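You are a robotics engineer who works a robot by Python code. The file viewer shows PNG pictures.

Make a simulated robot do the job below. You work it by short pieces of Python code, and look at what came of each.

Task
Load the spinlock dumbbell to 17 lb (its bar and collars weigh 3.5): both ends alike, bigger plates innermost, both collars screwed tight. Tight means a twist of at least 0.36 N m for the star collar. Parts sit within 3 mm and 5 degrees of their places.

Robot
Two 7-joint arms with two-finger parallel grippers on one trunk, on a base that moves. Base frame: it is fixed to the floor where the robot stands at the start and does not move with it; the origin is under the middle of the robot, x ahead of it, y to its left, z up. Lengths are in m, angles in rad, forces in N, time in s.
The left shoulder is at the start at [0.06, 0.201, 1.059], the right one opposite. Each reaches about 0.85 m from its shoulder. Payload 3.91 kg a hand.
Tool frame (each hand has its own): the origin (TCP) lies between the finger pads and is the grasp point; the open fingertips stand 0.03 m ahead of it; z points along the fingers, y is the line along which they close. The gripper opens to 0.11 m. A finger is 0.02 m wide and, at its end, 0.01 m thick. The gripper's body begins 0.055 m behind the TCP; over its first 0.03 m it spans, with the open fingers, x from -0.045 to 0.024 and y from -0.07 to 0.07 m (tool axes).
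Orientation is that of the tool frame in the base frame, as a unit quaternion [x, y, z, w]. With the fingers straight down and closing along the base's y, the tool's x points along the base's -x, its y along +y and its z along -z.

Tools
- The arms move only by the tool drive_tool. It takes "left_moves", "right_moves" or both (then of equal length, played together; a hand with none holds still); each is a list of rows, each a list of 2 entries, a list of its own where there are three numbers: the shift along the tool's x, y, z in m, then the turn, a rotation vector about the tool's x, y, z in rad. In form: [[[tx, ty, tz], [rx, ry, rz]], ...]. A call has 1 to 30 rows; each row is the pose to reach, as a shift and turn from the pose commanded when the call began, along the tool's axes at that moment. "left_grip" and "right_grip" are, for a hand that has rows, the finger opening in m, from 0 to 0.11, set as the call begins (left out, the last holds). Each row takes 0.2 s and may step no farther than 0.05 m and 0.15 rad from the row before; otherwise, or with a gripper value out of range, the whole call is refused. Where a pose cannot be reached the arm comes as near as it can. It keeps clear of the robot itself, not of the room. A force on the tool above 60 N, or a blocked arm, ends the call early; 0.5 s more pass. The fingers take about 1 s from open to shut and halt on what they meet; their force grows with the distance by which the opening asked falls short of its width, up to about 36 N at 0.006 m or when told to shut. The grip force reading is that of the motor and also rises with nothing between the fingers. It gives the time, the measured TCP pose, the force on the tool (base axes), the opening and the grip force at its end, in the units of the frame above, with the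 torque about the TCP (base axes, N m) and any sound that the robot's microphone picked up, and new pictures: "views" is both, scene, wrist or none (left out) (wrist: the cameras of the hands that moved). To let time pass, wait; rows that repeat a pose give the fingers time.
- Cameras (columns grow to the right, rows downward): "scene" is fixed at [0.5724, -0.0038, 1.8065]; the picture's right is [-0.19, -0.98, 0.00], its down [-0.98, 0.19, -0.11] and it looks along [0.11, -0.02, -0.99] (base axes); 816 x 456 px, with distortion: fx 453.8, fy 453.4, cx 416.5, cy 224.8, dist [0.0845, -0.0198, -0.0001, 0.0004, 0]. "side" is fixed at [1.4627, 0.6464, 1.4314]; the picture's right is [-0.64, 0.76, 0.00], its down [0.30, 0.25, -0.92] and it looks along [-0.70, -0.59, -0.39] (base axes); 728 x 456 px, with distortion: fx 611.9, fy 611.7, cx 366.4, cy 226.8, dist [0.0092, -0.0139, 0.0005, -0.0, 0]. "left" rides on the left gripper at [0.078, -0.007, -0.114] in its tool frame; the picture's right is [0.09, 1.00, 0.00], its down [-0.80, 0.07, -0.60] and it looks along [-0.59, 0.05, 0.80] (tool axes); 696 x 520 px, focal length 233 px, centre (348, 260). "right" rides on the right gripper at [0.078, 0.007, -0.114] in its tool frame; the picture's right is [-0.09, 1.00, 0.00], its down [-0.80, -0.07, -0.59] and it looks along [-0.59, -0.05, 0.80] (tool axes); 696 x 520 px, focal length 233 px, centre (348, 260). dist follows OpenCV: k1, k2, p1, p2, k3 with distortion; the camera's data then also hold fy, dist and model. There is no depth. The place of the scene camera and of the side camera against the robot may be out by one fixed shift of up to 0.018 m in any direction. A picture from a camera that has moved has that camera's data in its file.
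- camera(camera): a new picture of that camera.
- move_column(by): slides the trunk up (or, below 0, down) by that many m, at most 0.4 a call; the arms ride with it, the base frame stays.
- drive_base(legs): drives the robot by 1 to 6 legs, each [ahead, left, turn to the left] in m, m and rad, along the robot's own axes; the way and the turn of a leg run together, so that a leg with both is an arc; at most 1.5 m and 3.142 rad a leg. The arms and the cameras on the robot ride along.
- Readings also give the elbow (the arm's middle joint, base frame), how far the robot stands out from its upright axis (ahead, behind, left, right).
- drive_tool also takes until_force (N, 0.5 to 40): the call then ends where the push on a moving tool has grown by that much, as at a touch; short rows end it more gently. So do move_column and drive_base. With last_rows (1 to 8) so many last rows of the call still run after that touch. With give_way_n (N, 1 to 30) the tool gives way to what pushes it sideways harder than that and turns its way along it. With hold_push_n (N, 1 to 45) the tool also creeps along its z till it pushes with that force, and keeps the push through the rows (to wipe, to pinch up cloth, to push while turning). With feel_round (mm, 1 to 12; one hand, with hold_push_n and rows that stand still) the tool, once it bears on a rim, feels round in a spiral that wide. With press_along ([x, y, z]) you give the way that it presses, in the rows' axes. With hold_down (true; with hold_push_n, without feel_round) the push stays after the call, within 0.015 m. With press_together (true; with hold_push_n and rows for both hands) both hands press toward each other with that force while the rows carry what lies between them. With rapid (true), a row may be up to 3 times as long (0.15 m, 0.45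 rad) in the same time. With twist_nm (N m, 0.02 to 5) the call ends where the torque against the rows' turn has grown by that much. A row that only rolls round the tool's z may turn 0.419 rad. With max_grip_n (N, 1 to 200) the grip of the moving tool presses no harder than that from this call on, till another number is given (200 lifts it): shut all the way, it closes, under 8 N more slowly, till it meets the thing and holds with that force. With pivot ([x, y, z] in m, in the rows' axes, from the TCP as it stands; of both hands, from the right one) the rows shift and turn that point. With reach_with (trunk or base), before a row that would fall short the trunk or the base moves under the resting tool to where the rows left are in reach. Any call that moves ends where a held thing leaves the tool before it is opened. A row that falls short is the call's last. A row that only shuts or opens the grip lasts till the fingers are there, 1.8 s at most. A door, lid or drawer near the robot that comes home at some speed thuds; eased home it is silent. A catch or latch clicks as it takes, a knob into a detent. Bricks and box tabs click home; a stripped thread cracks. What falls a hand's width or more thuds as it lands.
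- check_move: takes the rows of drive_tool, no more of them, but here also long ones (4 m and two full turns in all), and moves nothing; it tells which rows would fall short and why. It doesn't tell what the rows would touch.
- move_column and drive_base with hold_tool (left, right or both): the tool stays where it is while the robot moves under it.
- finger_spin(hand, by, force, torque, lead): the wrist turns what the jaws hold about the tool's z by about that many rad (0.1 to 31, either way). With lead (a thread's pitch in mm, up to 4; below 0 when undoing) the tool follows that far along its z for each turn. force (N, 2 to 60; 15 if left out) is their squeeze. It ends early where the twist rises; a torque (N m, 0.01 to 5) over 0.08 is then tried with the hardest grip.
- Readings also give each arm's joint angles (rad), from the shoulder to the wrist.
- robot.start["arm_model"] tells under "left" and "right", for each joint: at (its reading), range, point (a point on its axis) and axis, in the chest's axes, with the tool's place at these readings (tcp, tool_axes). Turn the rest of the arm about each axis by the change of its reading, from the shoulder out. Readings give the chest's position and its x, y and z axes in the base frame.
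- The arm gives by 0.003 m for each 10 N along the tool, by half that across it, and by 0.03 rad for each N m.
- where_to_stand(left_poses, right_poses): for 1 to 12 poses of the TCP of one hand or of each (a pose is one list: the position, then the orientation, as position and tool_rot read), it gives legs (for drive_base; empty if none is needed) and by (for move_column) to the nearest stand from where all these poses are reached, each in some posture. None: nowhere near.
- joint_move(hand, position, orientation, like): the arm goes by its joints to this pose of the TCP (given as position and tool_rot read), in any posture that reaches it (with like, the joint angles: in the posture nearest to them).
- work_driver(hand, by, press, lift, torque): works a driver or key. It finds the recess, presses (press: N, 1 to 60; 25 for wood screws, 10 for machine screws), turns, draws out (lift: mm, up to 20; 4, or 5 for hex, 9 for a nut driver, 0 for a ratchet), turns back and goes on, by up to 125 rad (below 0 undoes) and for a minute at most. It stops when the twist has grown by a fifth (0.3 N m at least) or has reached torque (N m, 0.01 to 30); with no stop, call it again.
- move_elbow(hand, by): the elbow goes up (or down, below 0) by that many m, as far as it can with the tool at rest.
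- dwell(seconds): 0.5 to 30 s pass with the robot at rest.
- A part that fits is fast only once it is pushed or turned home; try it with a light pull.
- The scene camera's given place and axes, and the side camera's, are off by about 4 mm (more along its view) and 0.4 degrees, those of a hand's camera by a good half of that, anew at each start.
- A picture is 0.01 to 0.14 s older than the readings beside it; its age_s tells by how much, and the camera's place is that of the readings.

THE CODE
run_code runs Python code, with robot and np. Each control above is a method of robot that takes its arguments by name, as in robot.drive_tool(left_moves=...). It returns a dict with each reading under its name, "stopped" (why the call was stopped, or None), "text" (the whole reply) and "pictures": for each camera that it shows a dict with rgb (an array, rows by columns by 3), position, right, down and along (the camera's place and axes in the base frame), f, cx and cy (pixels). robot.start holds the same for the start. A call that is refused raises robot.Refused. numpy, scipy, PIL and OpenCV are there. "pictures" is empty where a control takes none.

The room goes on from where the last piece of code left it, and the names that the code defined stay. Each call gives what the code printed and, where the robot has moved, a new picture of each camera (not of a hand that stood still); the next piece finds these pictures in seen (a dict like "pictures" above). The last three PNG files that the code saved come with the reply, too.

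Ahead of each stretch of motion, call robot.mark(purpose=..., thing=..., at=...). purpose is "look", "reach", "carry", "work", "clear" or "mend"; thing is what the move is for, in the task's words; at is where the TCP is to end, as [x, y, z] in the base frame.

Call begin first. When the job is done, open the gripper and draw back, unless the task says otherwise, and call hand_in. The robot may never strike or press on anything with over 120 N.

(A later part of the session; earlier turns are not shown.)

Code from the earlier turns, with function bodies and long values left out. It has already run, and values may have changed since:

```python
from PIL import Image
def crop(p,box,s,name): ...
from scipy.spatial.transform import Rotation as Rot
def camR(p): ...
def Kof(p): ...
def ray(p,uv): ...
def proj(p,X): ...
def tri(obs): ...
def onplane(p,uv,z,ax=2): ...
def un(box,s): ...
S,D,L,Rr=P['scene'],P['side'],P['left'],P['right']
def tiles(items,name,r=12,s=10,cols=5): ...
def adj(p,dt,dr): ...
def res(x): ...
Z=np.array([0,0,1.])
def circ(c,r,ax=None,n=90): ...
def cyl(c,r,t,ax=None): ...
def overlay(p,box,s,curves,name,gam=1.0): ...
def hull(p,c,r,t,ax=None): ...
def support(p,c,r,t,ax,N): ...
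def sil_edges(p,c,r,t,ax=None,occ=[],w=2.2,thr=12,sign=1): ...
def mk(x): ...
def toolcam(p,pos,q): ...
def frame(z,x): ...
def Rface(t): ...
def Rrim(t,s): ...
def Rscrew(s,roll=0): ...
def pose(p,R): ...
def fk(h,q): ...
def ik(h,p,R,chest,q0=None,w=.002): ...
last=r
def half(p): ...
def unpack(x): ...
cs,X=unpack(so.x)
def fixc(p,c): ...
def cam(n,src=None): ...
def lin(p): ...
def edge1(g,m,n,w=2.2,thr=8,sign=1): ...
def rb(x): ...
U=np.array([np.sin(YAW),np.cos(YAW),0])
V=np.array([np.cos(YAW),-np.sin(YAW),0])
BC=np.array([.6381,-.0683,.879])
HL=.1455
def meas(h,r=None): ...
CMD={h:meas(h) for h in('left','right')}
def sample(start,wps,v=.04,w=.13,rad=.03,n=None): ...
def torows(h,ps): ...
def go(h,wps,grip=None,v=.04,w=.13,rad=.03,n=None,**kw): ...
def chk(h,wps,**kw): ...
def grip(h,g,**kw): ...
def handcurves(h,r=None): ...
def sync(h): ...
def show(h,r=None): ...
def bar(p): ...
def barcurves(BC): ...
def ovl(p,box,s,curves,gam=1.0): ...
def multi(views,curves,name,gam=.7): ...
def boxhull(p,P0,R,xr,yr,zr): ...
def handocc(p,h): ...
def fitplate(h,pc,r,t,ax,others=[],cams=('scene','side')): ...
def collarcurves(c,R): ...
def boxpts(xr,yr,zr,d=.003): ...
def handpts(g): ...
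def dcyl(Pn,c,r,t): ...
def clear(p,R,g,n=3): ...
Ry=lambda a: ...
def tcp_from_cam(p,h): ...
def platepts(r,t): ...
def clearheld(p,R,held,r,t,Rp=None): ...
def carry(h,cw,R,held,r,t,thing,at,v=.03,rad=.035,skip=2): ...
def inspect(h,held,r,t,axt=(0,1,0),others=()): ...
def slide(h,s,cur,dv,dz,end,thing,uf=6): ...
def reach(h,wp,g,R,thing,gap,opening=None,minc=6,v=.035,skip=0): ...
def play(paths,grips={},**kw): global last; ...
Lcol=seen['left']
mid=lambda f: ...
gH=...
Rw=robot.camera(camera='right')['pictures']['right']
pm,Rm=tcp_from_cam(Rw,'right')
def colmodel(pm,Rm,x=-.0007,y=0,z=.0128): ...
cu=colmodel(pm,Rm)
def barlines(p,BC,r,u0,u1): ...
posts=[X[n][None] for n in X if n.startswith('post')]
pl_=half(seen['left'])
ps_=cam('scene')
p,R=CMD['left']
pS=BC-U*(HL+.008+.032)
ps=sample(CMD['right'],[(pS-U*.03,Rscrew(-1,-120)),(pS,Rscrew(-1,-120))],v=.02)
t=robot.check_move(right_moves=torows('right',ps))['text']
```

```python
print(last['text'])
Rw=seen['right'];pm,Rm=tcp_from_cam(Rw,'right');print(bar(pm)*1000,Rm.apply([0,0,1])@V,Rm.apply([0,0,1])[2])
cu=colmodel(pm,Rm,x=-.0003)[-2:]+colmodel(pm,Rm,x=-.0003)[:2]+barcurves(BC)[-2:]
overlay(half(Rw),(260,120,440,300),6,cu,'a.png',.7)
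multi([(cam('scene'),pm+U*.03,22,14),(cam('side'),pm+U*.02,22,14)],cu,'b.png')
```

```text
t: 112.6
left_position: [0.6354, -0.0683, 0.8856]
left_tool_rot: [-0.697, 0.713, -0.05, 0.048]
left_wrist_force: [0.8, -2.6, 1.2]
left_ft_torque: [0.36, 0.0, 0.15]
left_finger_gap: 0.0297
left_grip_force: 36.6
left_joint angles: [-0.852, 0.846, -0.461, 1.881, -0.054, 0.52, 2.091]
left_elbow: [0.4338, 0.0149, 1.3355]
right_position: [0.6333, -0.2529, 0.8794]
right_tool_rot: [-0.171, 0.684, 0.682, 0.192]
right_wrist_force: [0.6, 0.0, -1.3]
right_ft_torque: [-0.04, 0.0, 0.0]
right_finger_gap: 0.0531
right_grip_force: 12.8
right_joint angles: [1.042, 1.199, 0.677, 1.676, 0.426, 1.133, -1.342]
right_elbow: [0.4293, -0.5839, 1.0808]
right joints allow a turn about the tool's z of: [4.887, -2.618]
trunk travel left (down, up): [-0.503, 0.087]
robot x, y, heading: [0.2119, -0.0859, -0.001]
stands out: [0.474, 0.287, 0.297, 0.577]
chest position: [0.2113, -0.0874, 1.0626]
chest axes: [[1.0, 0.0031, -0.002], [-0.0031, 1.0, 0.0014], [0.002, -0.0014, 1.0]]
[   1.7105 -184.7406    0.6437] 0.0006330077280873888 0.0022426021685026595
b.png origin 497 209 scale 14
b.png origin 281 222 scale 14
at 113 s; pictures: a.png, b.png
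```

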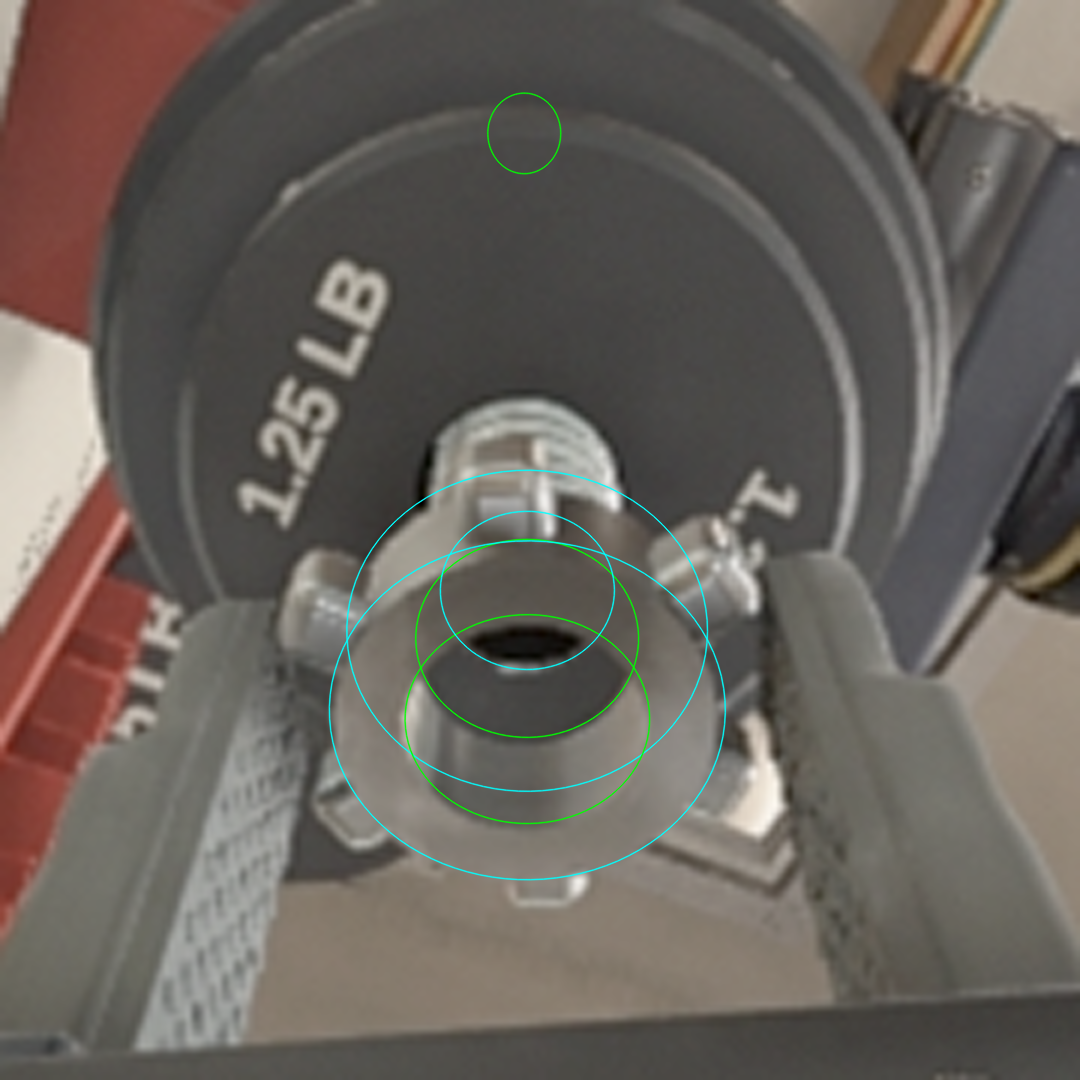

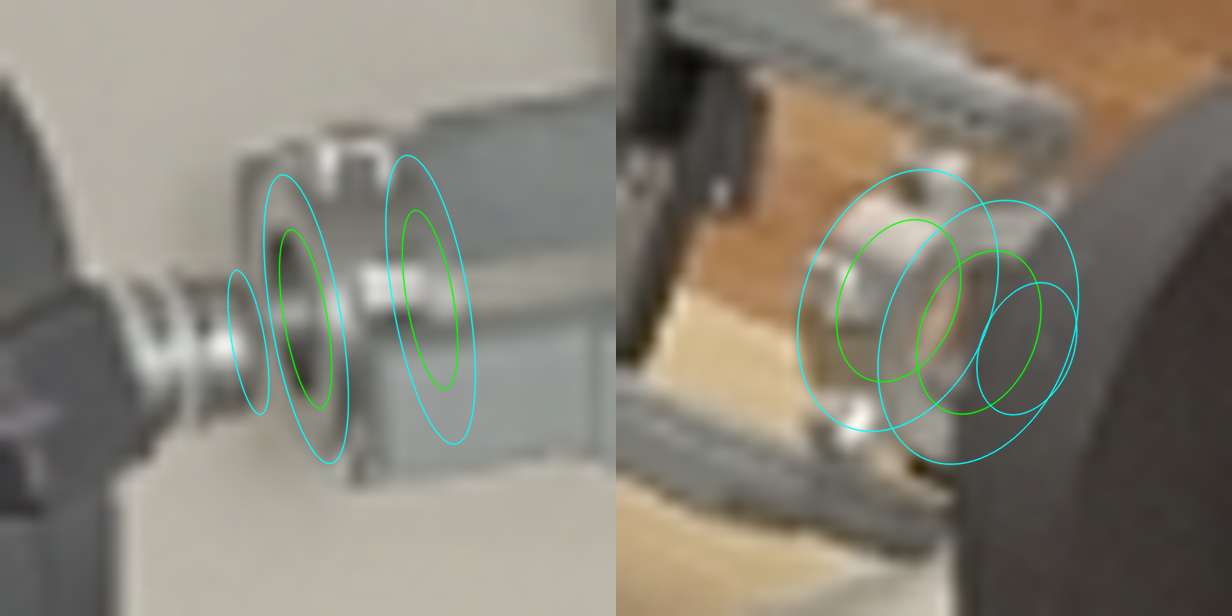

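```python
p,R=CMD['right'];p1=p-V*.0011-Z*.0005+U*.003
go('right',[(p1,R),(p1+U*.016,R)],v=.002,rad=.002,until_force=4)
print(bar(meas('right')[0])*1000,bar(CMD['right'][0])*1000,last['left_wrist_force'])
```

```text
right t 114.5 stop stopped in row 7 (right hand): the force on the tool changed by as much as was asked; the commanded pose now lies on the row's line, as far along as the tool got pos [ 0.6317 -0.2449  0.8772] err mm [-0.4  0.  -1.3] rot [0.004 0.004 0.004] F [-0.5, -1.1, -2.0] T [-0.01, -0.01, 0.09] gap 0.0529 12.7 q [1.037, 1.204, 0.679, 1.693, 0.428, 1.11, -1.349]
    {'stopped in row 7 (right hand)': "the force on the tool changed by as much as was asked; the commanded pose now lies on the row's line, as far along as the tool got"}
[  -1.5417 -176.7092   -1.8   ] [  -1.1   -176.724   -0.5  ] [0.1, -2.0, -0.1]
at 114 s; pictures: scene, right, side
```

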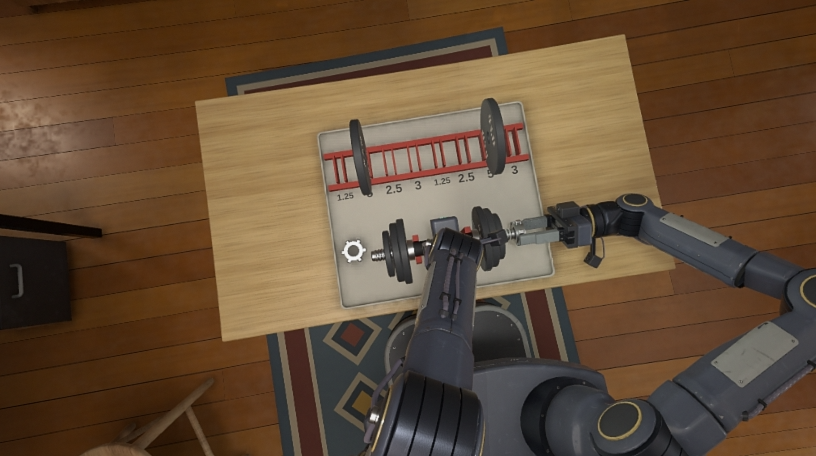

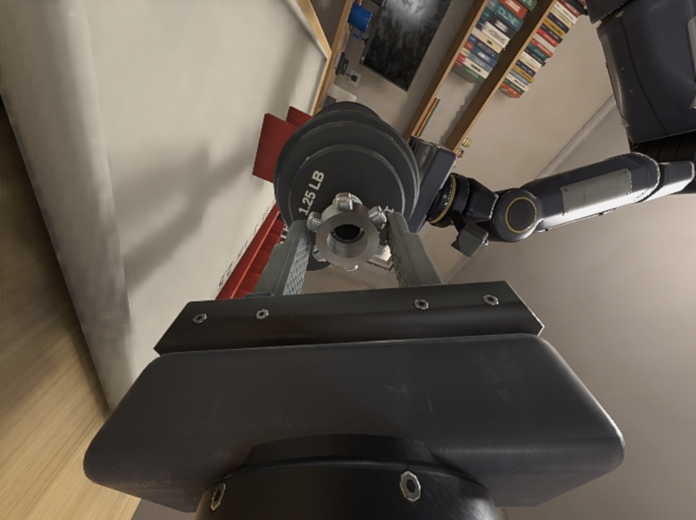

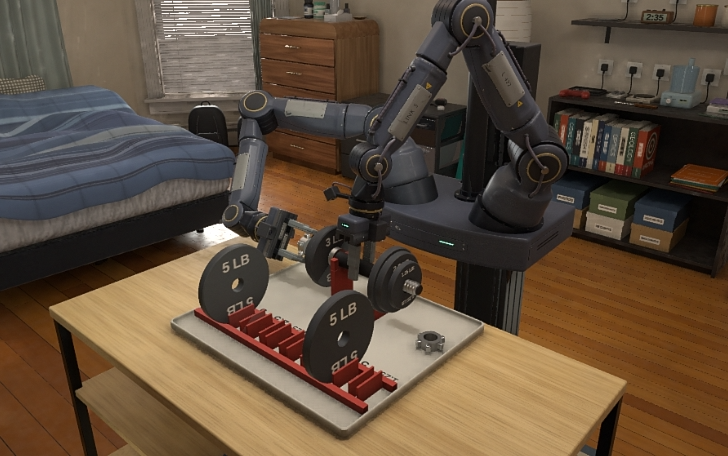

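```python
def lookcollar(h,s,x=-.0003,z=.0128):
    Rw=robot.camera(camera=h)['pictures'][h];pm,Rm=tcp_from_cam(Rw,h);print('cam tcp',bar(pm)*1000,Rm.apply([0,0,1])@V,Rm.apply([0,0,1])[2])
    cm=colmodel(pm,Rm,x=x,z=z);cu=cm[-2:]+cm[:2]+barcurves(BC)[-2:]
    Image.fromarray(np.hstack([ovl(half(Rw),(295,175,405,290),6,c_,.7) for c_ in(cu,[])])).save('a.png')
    sc=fixc(robot.camera(camera='scene')['pictures']['scene'],'S');sd=fixc(robot.camera(camera='side')['pictures']['side'],'D')
    multi([(sc,pm-s*U*.03,22,14),(sd,pm-s*U*.02,22,14)],cu,'b.png')
lookcollar('right',-1)
```

```text
cam tcp [  -0.8348 -176.3784   -0.9279] -0.002470567113575477 0.0022447910642828944
b.png origin 493 211 scale 14
b.png origin 285 223 scale 14
at 114 s; pictures: a.png, b.png
```

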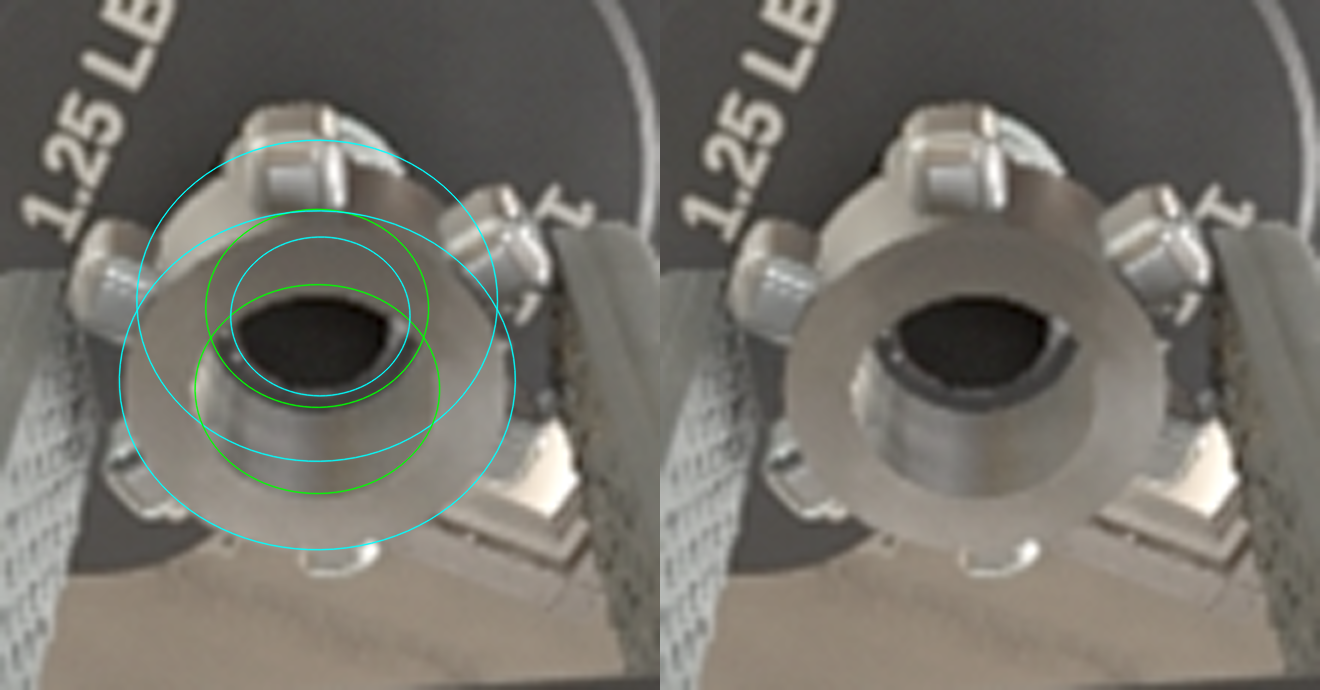

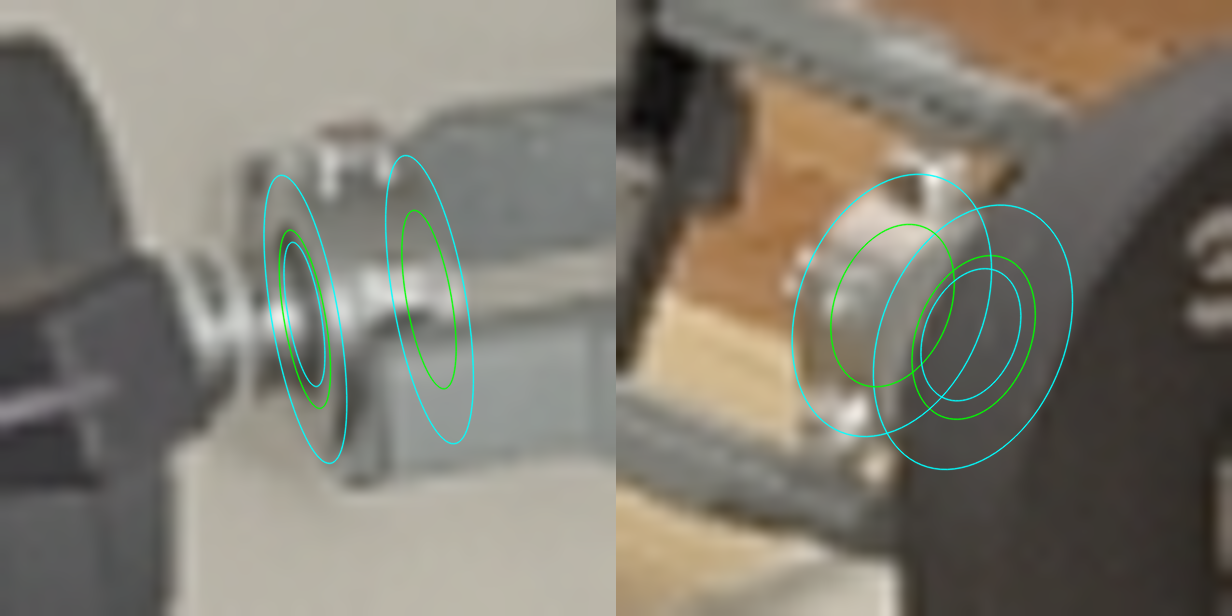

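```python
PITCH=.00635
def rollrows(h,deg,adv,step=.3,pre=0.,shift=np.zeros(3)):
    p,R=CMD[h];a=np.radians(deg);n=int(np.ceil(abs(a)/step+1));wt=np.ones(n);wt[0]=wt[-1]=.5;f=np.cumsum(wt)/wt.sum();z=R.apply([0,0,1])
    return [(p+shift+z*(pre+adv*k),R*Rot.from_rotvec([0,0,a*k])) for k in f]
def rollof(h,s):
    x=meas(h)[1].apply([1,0,0]);R0=Rscrew(s,0);return np.degrees(np.arctan2(x@R0.apply([0,1,0]),x@R0.apply([1,0,0])))
def st(h,s):
    o='left' if h=='right' else 'right'
    print('   >> bar',(bar(meas(h)[0])*1000).round(1),'cmd',(bar(CMD[h][0])*1000).round(1),'roll',round(rollof(h,s)),'twist',round(float(np.array(last[h+'_ft_torque'])@U*s),3),'other',last[o+'_wrist_force'],last[o+'_ft_torque'])
robot.mark(purpose='work',thing='star collar',at=list(BC-U*.145))
p,R=CMD['right']
play({'right':[(p+U*.002+V*.0004+Z*.0003,R)]+rollrows('right',120,PITCH/3,step=.14,pre=.002,shift=V*.0004+Z*.0003)},twist_nm=.25);st('right',-1)
lookcollar('right',-1)
```

```text
right t 118.3 stop None pos [ 0.6328 -0.242   0.878 ] err mm [ 0.1 -1.2 -0.8] rot [ 0.006 -0.006 -0.   ] F [-1.6, -4.5, 0.7] T [0.16, -0.07, 0.01] gap 0.053 13.1 q [0.712, 1.063, 0.225, 1.696, 0.829, 1.312, 0.429]
   >> bar [  -0.5 -173.8   -1. ] cmd [  -0.7 -172.6   -0.2] roll 0 twist 0.066 other [1.2, -0.6, -0.6] [-0.29, 0.07, -0.08]
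cam tcp [  -0.996  -174.0987   -1.4008] -0.002587565765750847 0.007403281154501784
b.png origin 491 212 scale 14
b.png origin 285 224 scale 14
at 118 s; pictures: scene, right, side, a.png, b.png
```

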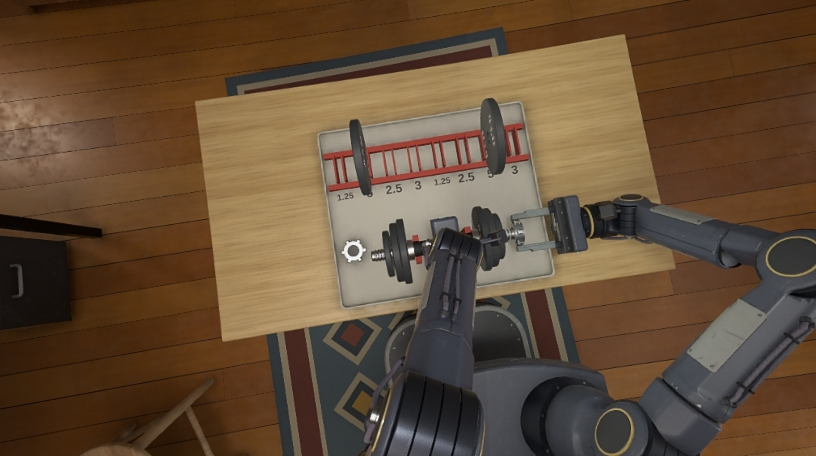

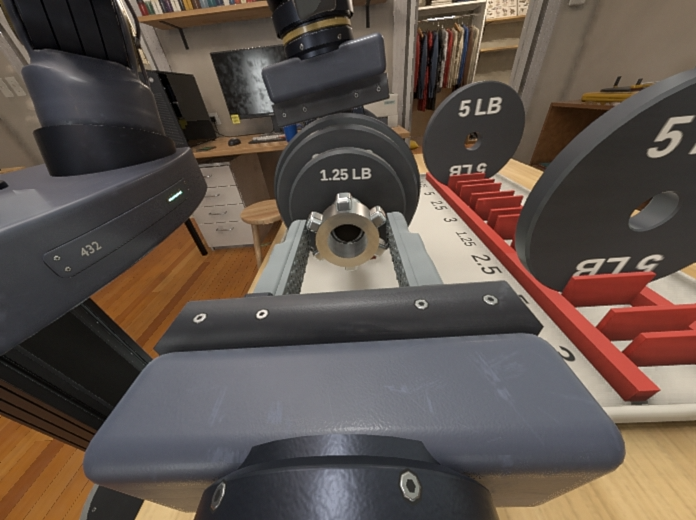

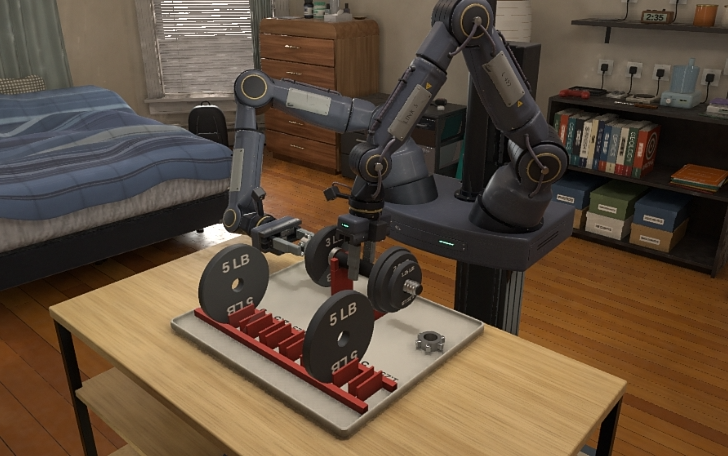

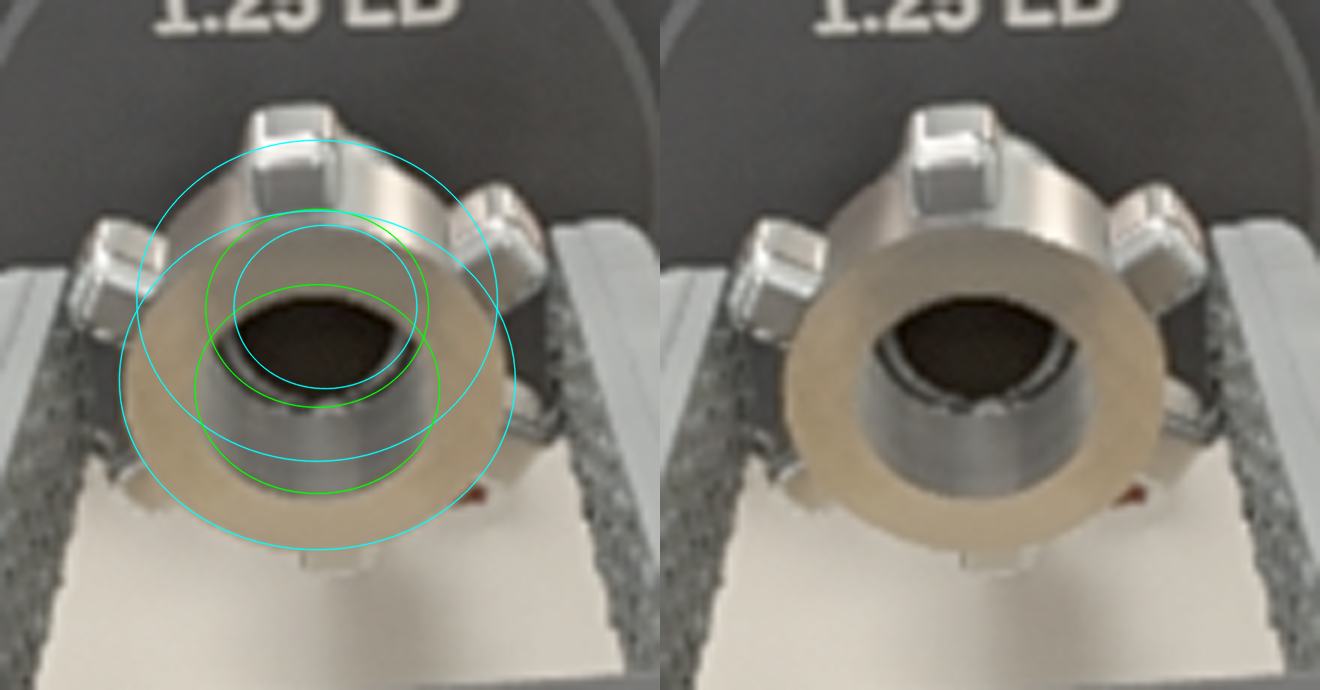

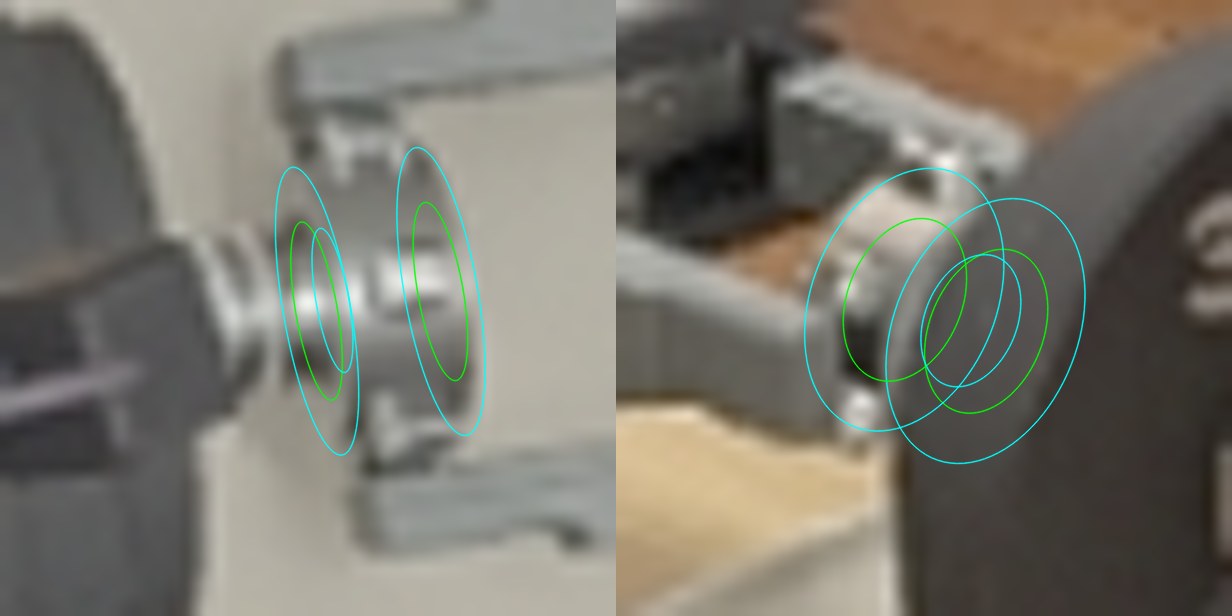

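```python
try:
    play({'right':rollrows('right',120,PITCH/3,step=.28)},twist_nm=.25)
except robot.Refused as e:
    print('refused',e);play({'right':rollrows('right',120,PITCH/3,step=.14)},twist_nm=.25)
st('right',-1)
if not last['stopped']:
    p,R=CMD['right'];play({'right':[(p-U*.002,R)]+[(p-U*.0035,R)]*3});st('right',-1)
lookcollar('right',-1)
```

```text
right t 120.6 stop None pos [ 0.6324 -0.2395  0.8772] err mm [-0.3 -0.8 -1.6] rot [-0.005 -0.004 -0.002] F [-1.6, -2.6, -0.2] T [-0.28, -0.02, 0.1] gap 0.053 12.9 q [0.443, 1.049, -0.126, 1.702, 1.054, 1.499, 2.379]
   >> bar [  -1.  -171.3   -1.8] cmd [  -0.7 -170.5   -0.2] roll 120 twist 0.028 other [1.5, -0.9, 1.3] [0.16, 0.01, 0.17]
right t 121.5 stop None pos [ 0.6325 -0.2395  0.8772] err mm [-0.1  2.7 -1.6] rot [ 0.002 -0.     0.001] F [-1.9, 2.9, -1.8] T [-0.22, -0.03, 0.15] gap 0.053 12.9 q [0.445, 1.052, -0.126, 1.695, 1.051, 1.508, 2.384]
    {'left_mean force': [1.33, -1.88, 0.54], 'right_mean force': [-1.98, 3.1, -2.22]}
   >> bar [  -0.9 -171.3   -1.8] cmd [  -0.7 -174.    -0.2] roll 120 twist 0.036 other [1.5, -1.9, 0.4] [0.01, 0.02, 0.05]
cam tcp [  -1.793  -173.2584   -0.67  ] -0.0012936097370976258 -0.00031752376828214635
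b.png origin 491 212 scale 14
b.png origin 286 223 scale 14
at 122 s; pictures: scene, right, side, a.png, b.png
```

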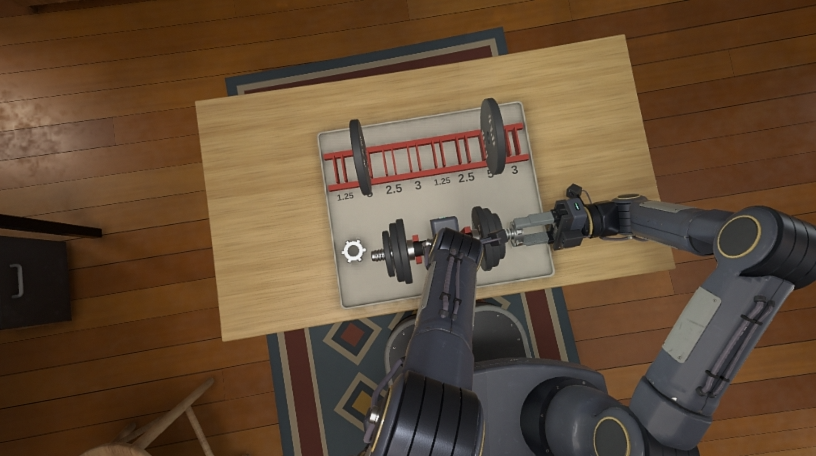

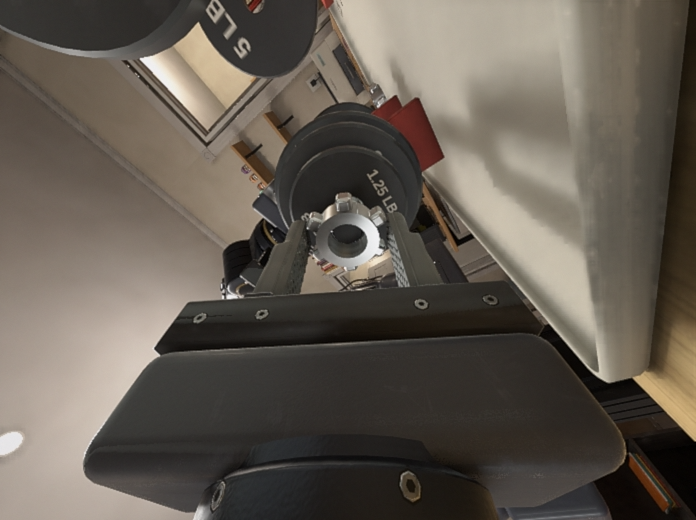

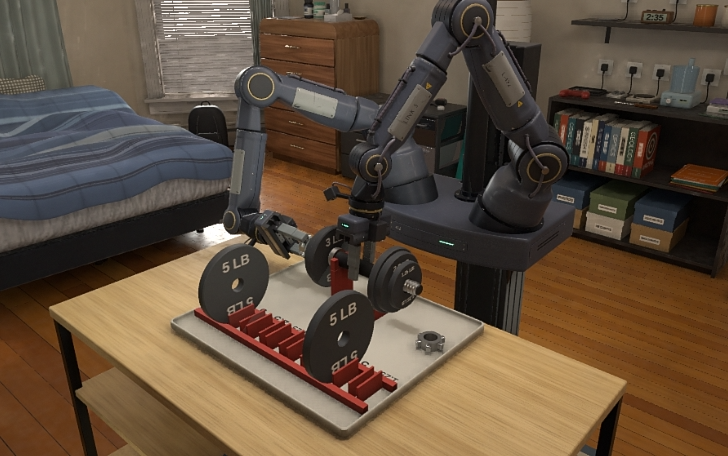

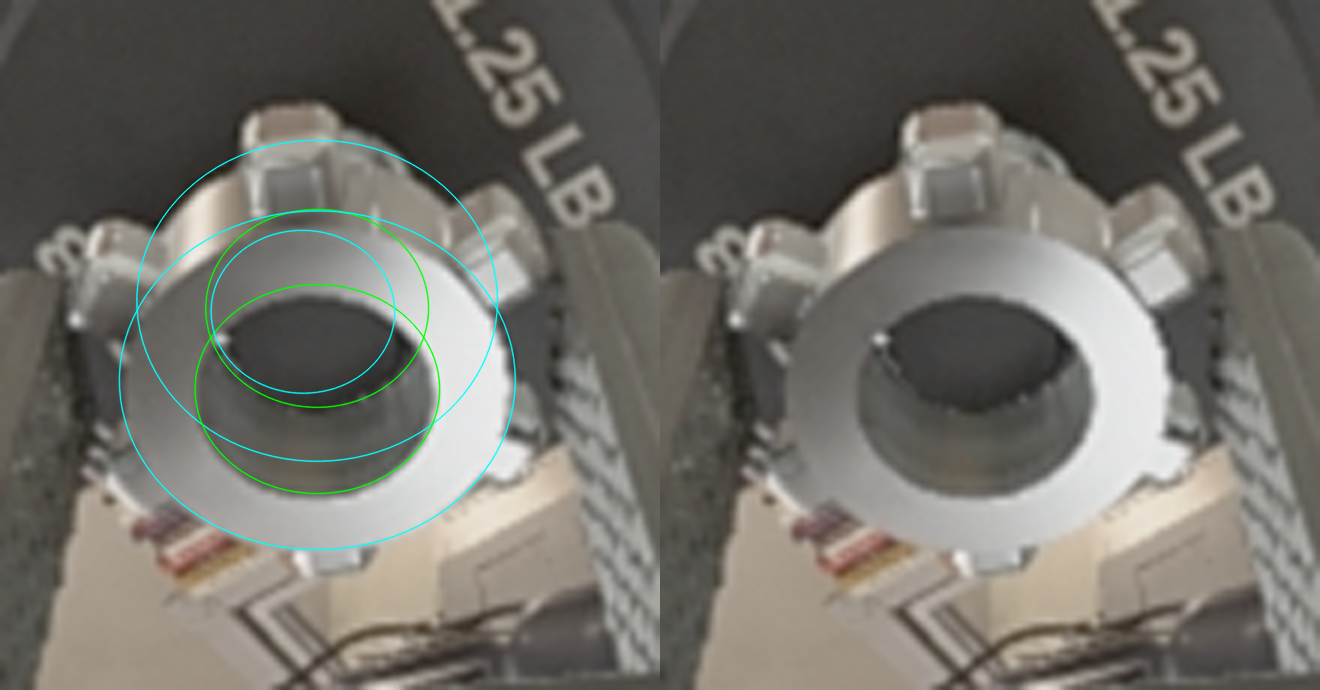

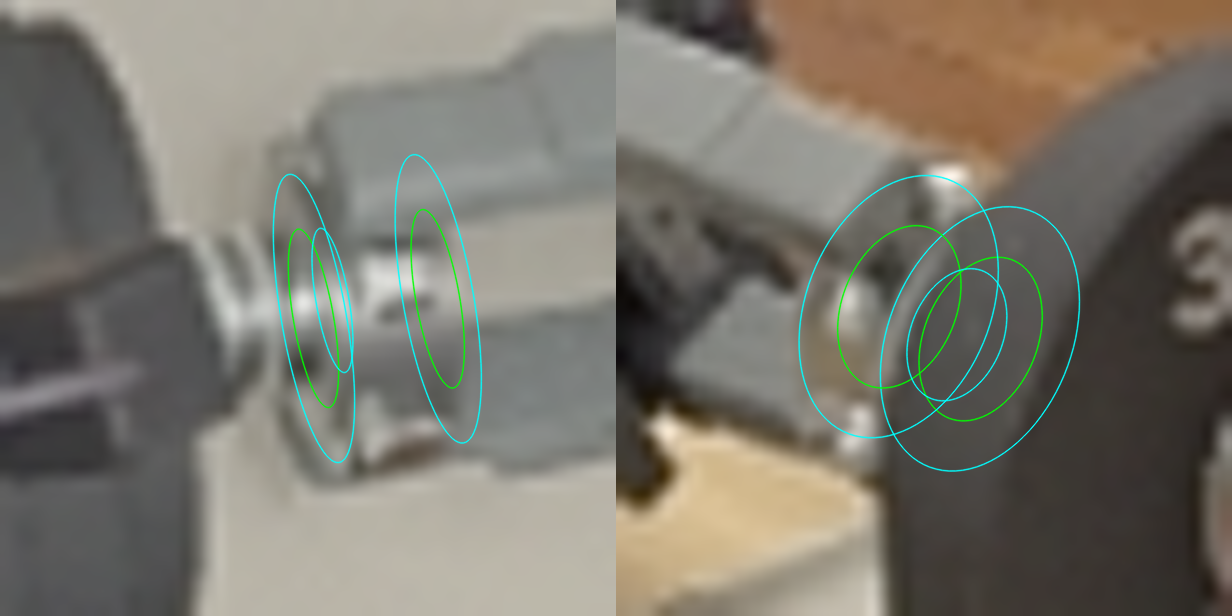

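```python
def back(h,s,deg=240,dz=0.,shift=np.zeros(3)):
    p,R=CMD[h];z=R.apply([0,0,1]);p0=p+shift+z*dz
    play({h:[(p0,R)]*3+rollrows(h,-deg,0,step=.4,pre=dz,shift=shift)},{h:.07})
    return not last['stopped']
def stroke(h,s,deg=240,gn=15,tw=.2,step=.34):
    grip(h,0.0,max_grip_n=gn)
    if not .04<last[h+'_finger_gap']<.06:print('odd grip');return False
    play({h:rollrows(h,deg,PITCH*deg/360,step=step)},twist_nm=tw);st(h,s)
    return not last['stopped']
if back('right',-1,dz=.0005,shift=-V*.0007-Z*.0005):stroke('right',-1)
lookcollar('right',-1)
```

```text
right t 125.7 stop None pos [ 0.6306 -0.2409  0.8767] err mm [-1.3  0.8 -1.6] rot [ 0.002 -0.    -0.001] F [-0.4, -0.3, 0.3] T [0.0, -0.01, 0.0] gap 0.0697 0.0 q [1.025, 1.199, 0.663, 1.702, 0.445, 1.1, -1.368]
right t 127.3 stop None pos [ 0.6305 -0.241   0.8769] err mm [-1.4  0.7 -1.4] rot [ 0.005  0.003 -0.001] F [-0.5, -0.7, 0.8] T [-0.04, 0.0, -0.01] gap 0.0531 13.6 q [1.026, 1.201, 0.663, 1.7, 0.447, 1.103, -1.368]
    {'left_mean force': [1.11, -0.94, 0.45], 'right_mean force': [-0.13, -0.17, 0.34]}
right t 130.5 stop None pos [ 0.6324 -0.2378  0.8765] err mm [ 0.4 -0.3 -1.8] rot [ 0.002 -0.003 -0.002] F [4.2, 0.9, 3.6] T [-0.06, -0.04, -0.09] gap 0.0531 14.3 q [0.435, 1.054, -0.134, 1.703, 1.068, 1.508, 2.372]
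   >> bar [  -1.  -169.6   -2.5] cmd [  -1.4 -169.3   -0.7] roll 120 twist 0.042 other [1.0, -2.6, -0.1] [0.2, -0.05, 0.09]
cam tcp [  -0.942  -168.602    -1.0476] 0.0054150121806925055 0.0036792102622599243
b.png origin 489 212 scale 14
b.png origin 287 224 scale 14
at 130 s; pictures: scene, side, a.png, b.png
```

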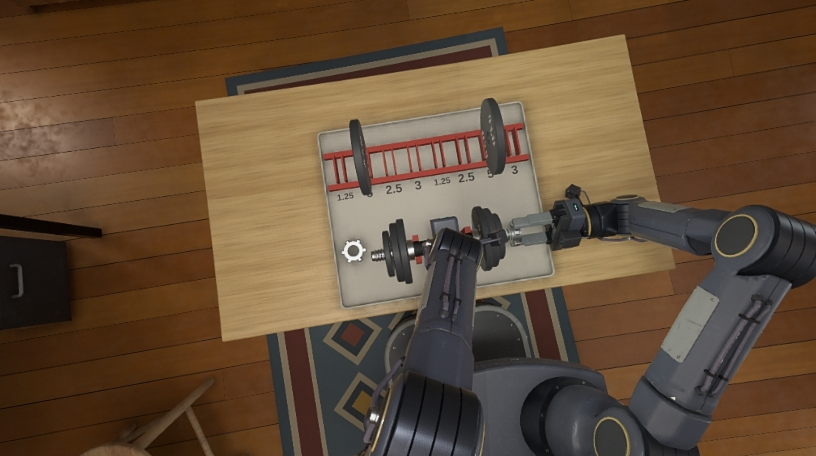

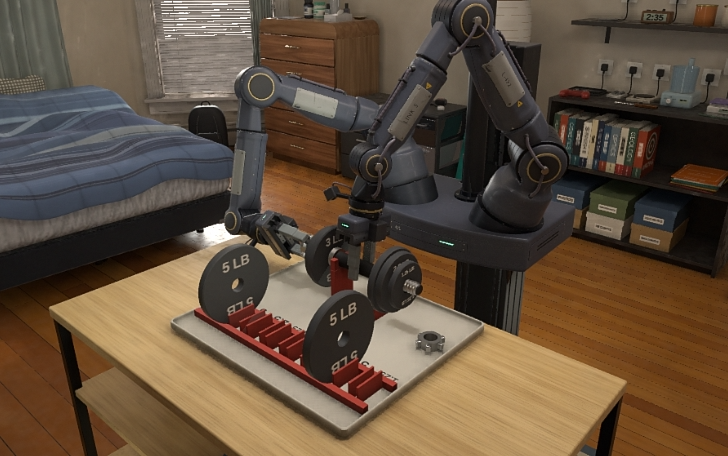

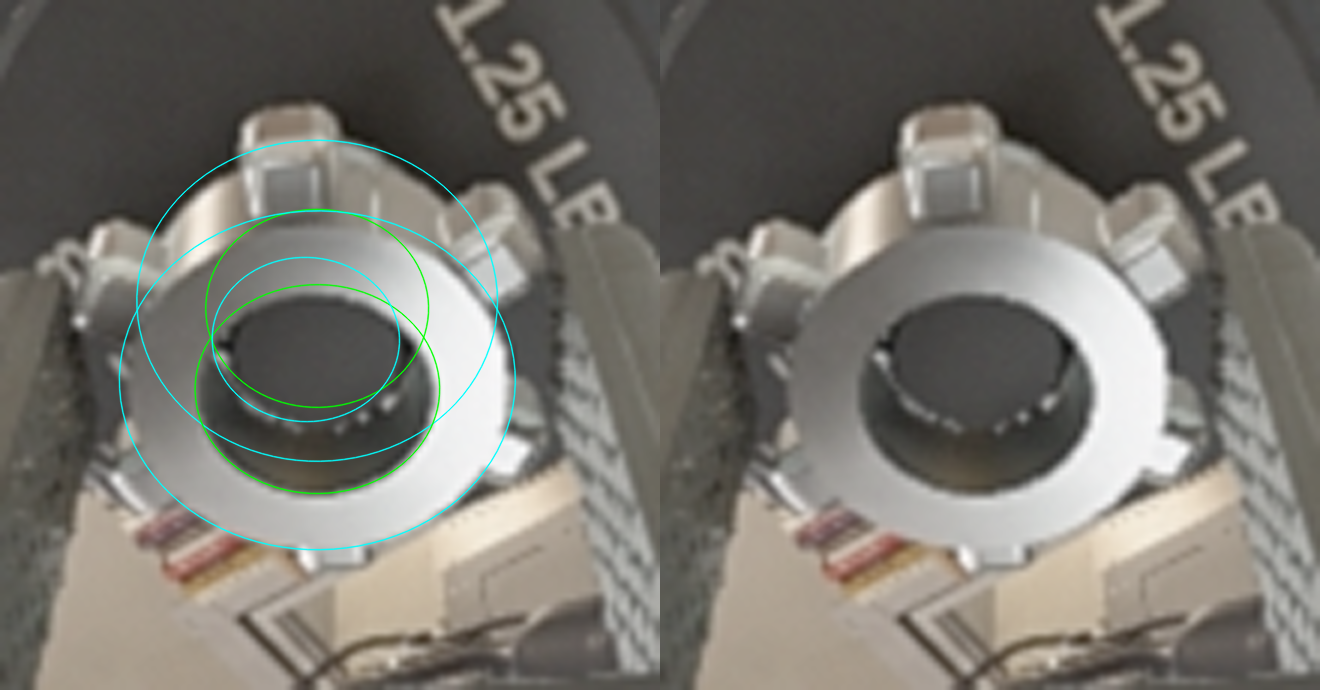

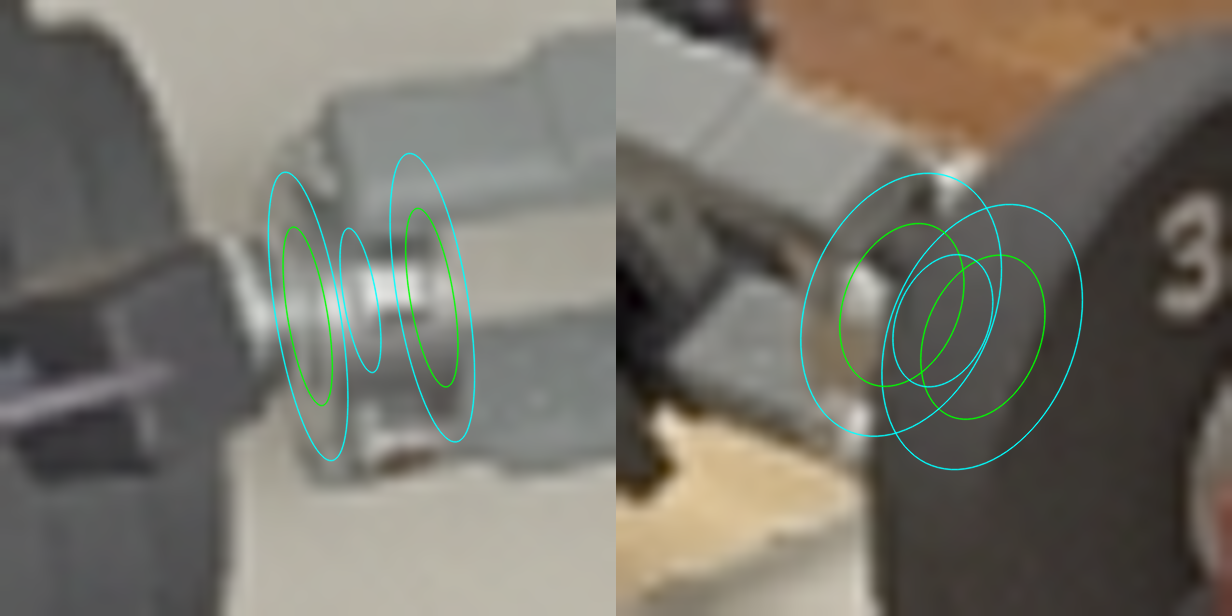

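```python
for i in range(5):
    if not back('right',-1,shift=(V*.0004+Z*.0002)*(i==0)):break
    if not stroke('right',-1):break
    if np.linalg.norm(last['right_wrist_force'])>12:break
lookcollar('right',-1)
```

```text
right t 134.7 stop None pos [ 0.6324 -0.2377  0.8765] err mm [-0.  -0.2 -2. ] rot [ 0.006 -0.001 -0.005] F [0.8, 0.4, 0.2] T [0.0, 0.01, 0.01] gap 0.0697 0.0 q [1.009, 1.197, 0.649, 1.702, 0.469, 1.1, -1.391]
right t 136.3 stop None pos [ 0.6308 -0.2367  0.8761] err mm [-1.6  0.8 -2.4] rot [ 0.002  0.001 -0.003] F [-0.6, -1.6, 0.9] T [-0.04, -0.06, -0.05] gap 0.0532 14.5 q [1.007, 1.194, 0.648, 1.707, 0.471, 1.098, -1.388]
    {'left_mean force': [0.84, -0.69, 0.37], 'right_mean force': [-0.5, -0.44, 0.25]}
right t 139.8 stop None pos [ 0.633  -0.2328  0.8783] err mm [ 0.4  0.4 -0.2] rot [ 0.001  0.002 -0.006] F [4.8, 0.4, 1.4] T [-0.01, -0.04, 0.04] gap 0.0528 14.5 q [0.422, 1.054, -0.138, 1.714, 1.08, 1.501, 2.368]
   >> bar [  -0.6 -164.6   -0.7] cmd [  -1.  -165.    -0.5] roll 120 twist 0.04 other [1.0, -1.9, 0.0] [0.15, -0.03, 0.04]
right t 144.1 stop None pos [ 0.6327 -0.233   0.8783] err mm [ 0.1  0.2 -0.2] rot [0.001 0.    0.001] F [0.3, -0.1, 0.1] T [-0.02, 0.03, 0.0] gap 0.0698 0.0 q [0.991, 1.192, 0.637, 1.707, 0.483, 1.096, -1.396]
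right t 145.6 stop None pos [ 0.6326 -0.2327  0.8786] err mm [0.  0.5 0.1] rot [ 0.008  0.001 -0.004] F [-0.6, -2.0, 2.6] T [-0.05, 0.0, -0.15] gap 0.0531 14.3 q [0.995, 1.194, 0.639, 1.709, 0.489, 1.093, -1.398]
    {'left_mean force': [0.42, -0.6, 0.11], 'right_mean force': [0.22, 0.12, 0.4]}
right t 148.9 stop None pos [ 0.6326 -0.2298  0.878 ] err mm [-0.1 -0.8 -0.5] rot [0.003 0.004 0.002] F [-1.1, 0.2, 5.7] T [-0.04, -0.08, 0.08] gap 0.0529 13.5 q [0.414, 1.058, -0.138, 1.716, 1.082, 1.499, 2.37]
   >> bar [  -1.1 -161.6   -1. ] cmd [  -1.  -160.8   -0.5] roll 120 twist 0.081 other [0.9, -0.6, 0.4] [-0.29, -0.02, -0.1]
right t 153.5 stop None pos [ 0.6307 -0.229   0.8774] err mm [-2.   0.  -1.1] rot [ 0.002 -0.     0.002] F [1.2, -0.5, -0.3] T [0.02, -0.01, 0.02] gap 0.07 0.0 q [0.984, 1.194, 0.635, 1.716, 0.494, 1.08, -1.405]
right t 155.1 stop None pos [ 0.6303 -0.2285  0.8779] err mm [-2.4  0.5 -0.6] rot [0.005 0.003 0.003] F [-1.9, 0.8, 0.7] T [0.17, -0.01, 0.05] gap 0.053 14.2 q [0.983, 1.194, 0.634, 1.714, 0.494, 1.086, -1.401]
    {'left_mean force': [0.42, -0.94, 0.24], 'right_mean force': [-0.36, 0.54, 0.98]}
right t 158.2 stop None pos [ 0.6322 -0.2241  0.8776] err mm [-0.6  0.7 -0.9] rot [-0.002  0.004 -0.006] F [3.1, 0.0, 1.3] T [-0.15, -0.07, 0.06] gap 0.053 13.9 q [0.408, 1.056, -0.134, 1.724, 1.094, 1.484, 2.365]
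   >> bar [  -1.6 -155.9   -1.4] cmd [  -1.  -156.6   -0.5] roll 120 twist 0.074 other [0.3, -1.4, 1.2] [-0.33, 0.01, -0.06]
right t 162.7 stop None pos [ 0.6326 -0.2252  0.8764] err mm [-0.2 -0.4 -2.1] rot [ 0.002 -0.001 -0.003] F [0.7, -0.5, -0.1] T [-0.01, -0.01, 0.0] gap 0.0699 0.0 q [0.976, 1.197, 0.634, 1.719, 0.501, 1.072, -1.414]
right t 164.2 stop None pos [ 0.6326 -0.2248  0.8789] err mm [-0.2 -0.   0.4] rot [0.005 0.003 0.003] F [-0.6, -2.2, 2.7] T [-0.14, 0.07, -0.01] gap 0.053 13.8 q [0.976, 1.197, 0.632, 1.717, 0.501, 1.077, -1.408]
    {'left_mean force': [0.72, -0.65, 0.19], 'right_mean force': [-0.26, -0.28, 0.71]}
right t 167.5 stop None pos [ 0.6332 -0.2196  0.8767] err mm [ 0.3  0.9 -1.8] rot [-0.     0.001 -0.006] F [2.4, -1.5, 1.6] T [0.03, -0.07, 0.02] gap 0.0528 13.6 q [0.403, 1.059, -0.129, 1.73, 1.101, 1.477, 2.36]
   >> bar [  -0.7 -151.4   -2.3] cmd [  -1.  -152.3   -0.5] roll 120 twist 0.069 other [0.7, -0.2, 1.0] [-0.16, 0.03, -0.03]
right t 171.6 stop None pos [ 0.6308 -0.2202  0.8766] err mm [-2.1  0.3 -1.9] rot [ 0.004 -0.001  0.001] F [-0.1, -0.6, 0.7] T [-0.04, 0.02, -0.02] gap 0.0697 0.0 q [0.97, 1.199, 0.632, 1.728, 0.508, 1.059, -1.419]
right t 172.9 stop None pos [ 0.6305 -0.2203  0.877 ] err mm [-2.4  0.2 -1.5] rot [ 0.009  0.002 -0.001] F [-1.0, -1.1, 2.2] T [-0.02, 0.04, 0.02] gap 0.0527 10.2 q [0.97, 1.203, 0.632, 1.726, 0.51, 1.065, -1.417]
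    {'left_mean force': [0.14, -0.28, 0.7], 'right_mean force': [-0.04, -0.29, 0.65]}
right t 176.1 stop None pos [ 0.633  -0.216   0.8779] err mm [-0.   0.3 -0.6] rot [ 0.002  0.    -0.005] F [3.1, 2.2, 2.0] T [-0.05, -0.06, -0.04] gap 0.0529 14.0 q [0.398, 1.063, -0.122, 1.731, 1.107, 1.468, 2.356]
   >> bar [  -1.  -147.8   -1.1] cmd [  -1.  -148.1   -0.5] roll 120 twist 0.061 other [-0.5, -0.9, -1.1] [-0.02, 0.01, -0.04]
cam tcp [  -1.5619 -148.2045   -1.1671] 0.005256379099625863 0.0010495849608877506
b.png origin 479 214 scale 14
b.png origin 294 227 scale 14
at 176 s; pictures: scene, right, side, a.png, b.png
```

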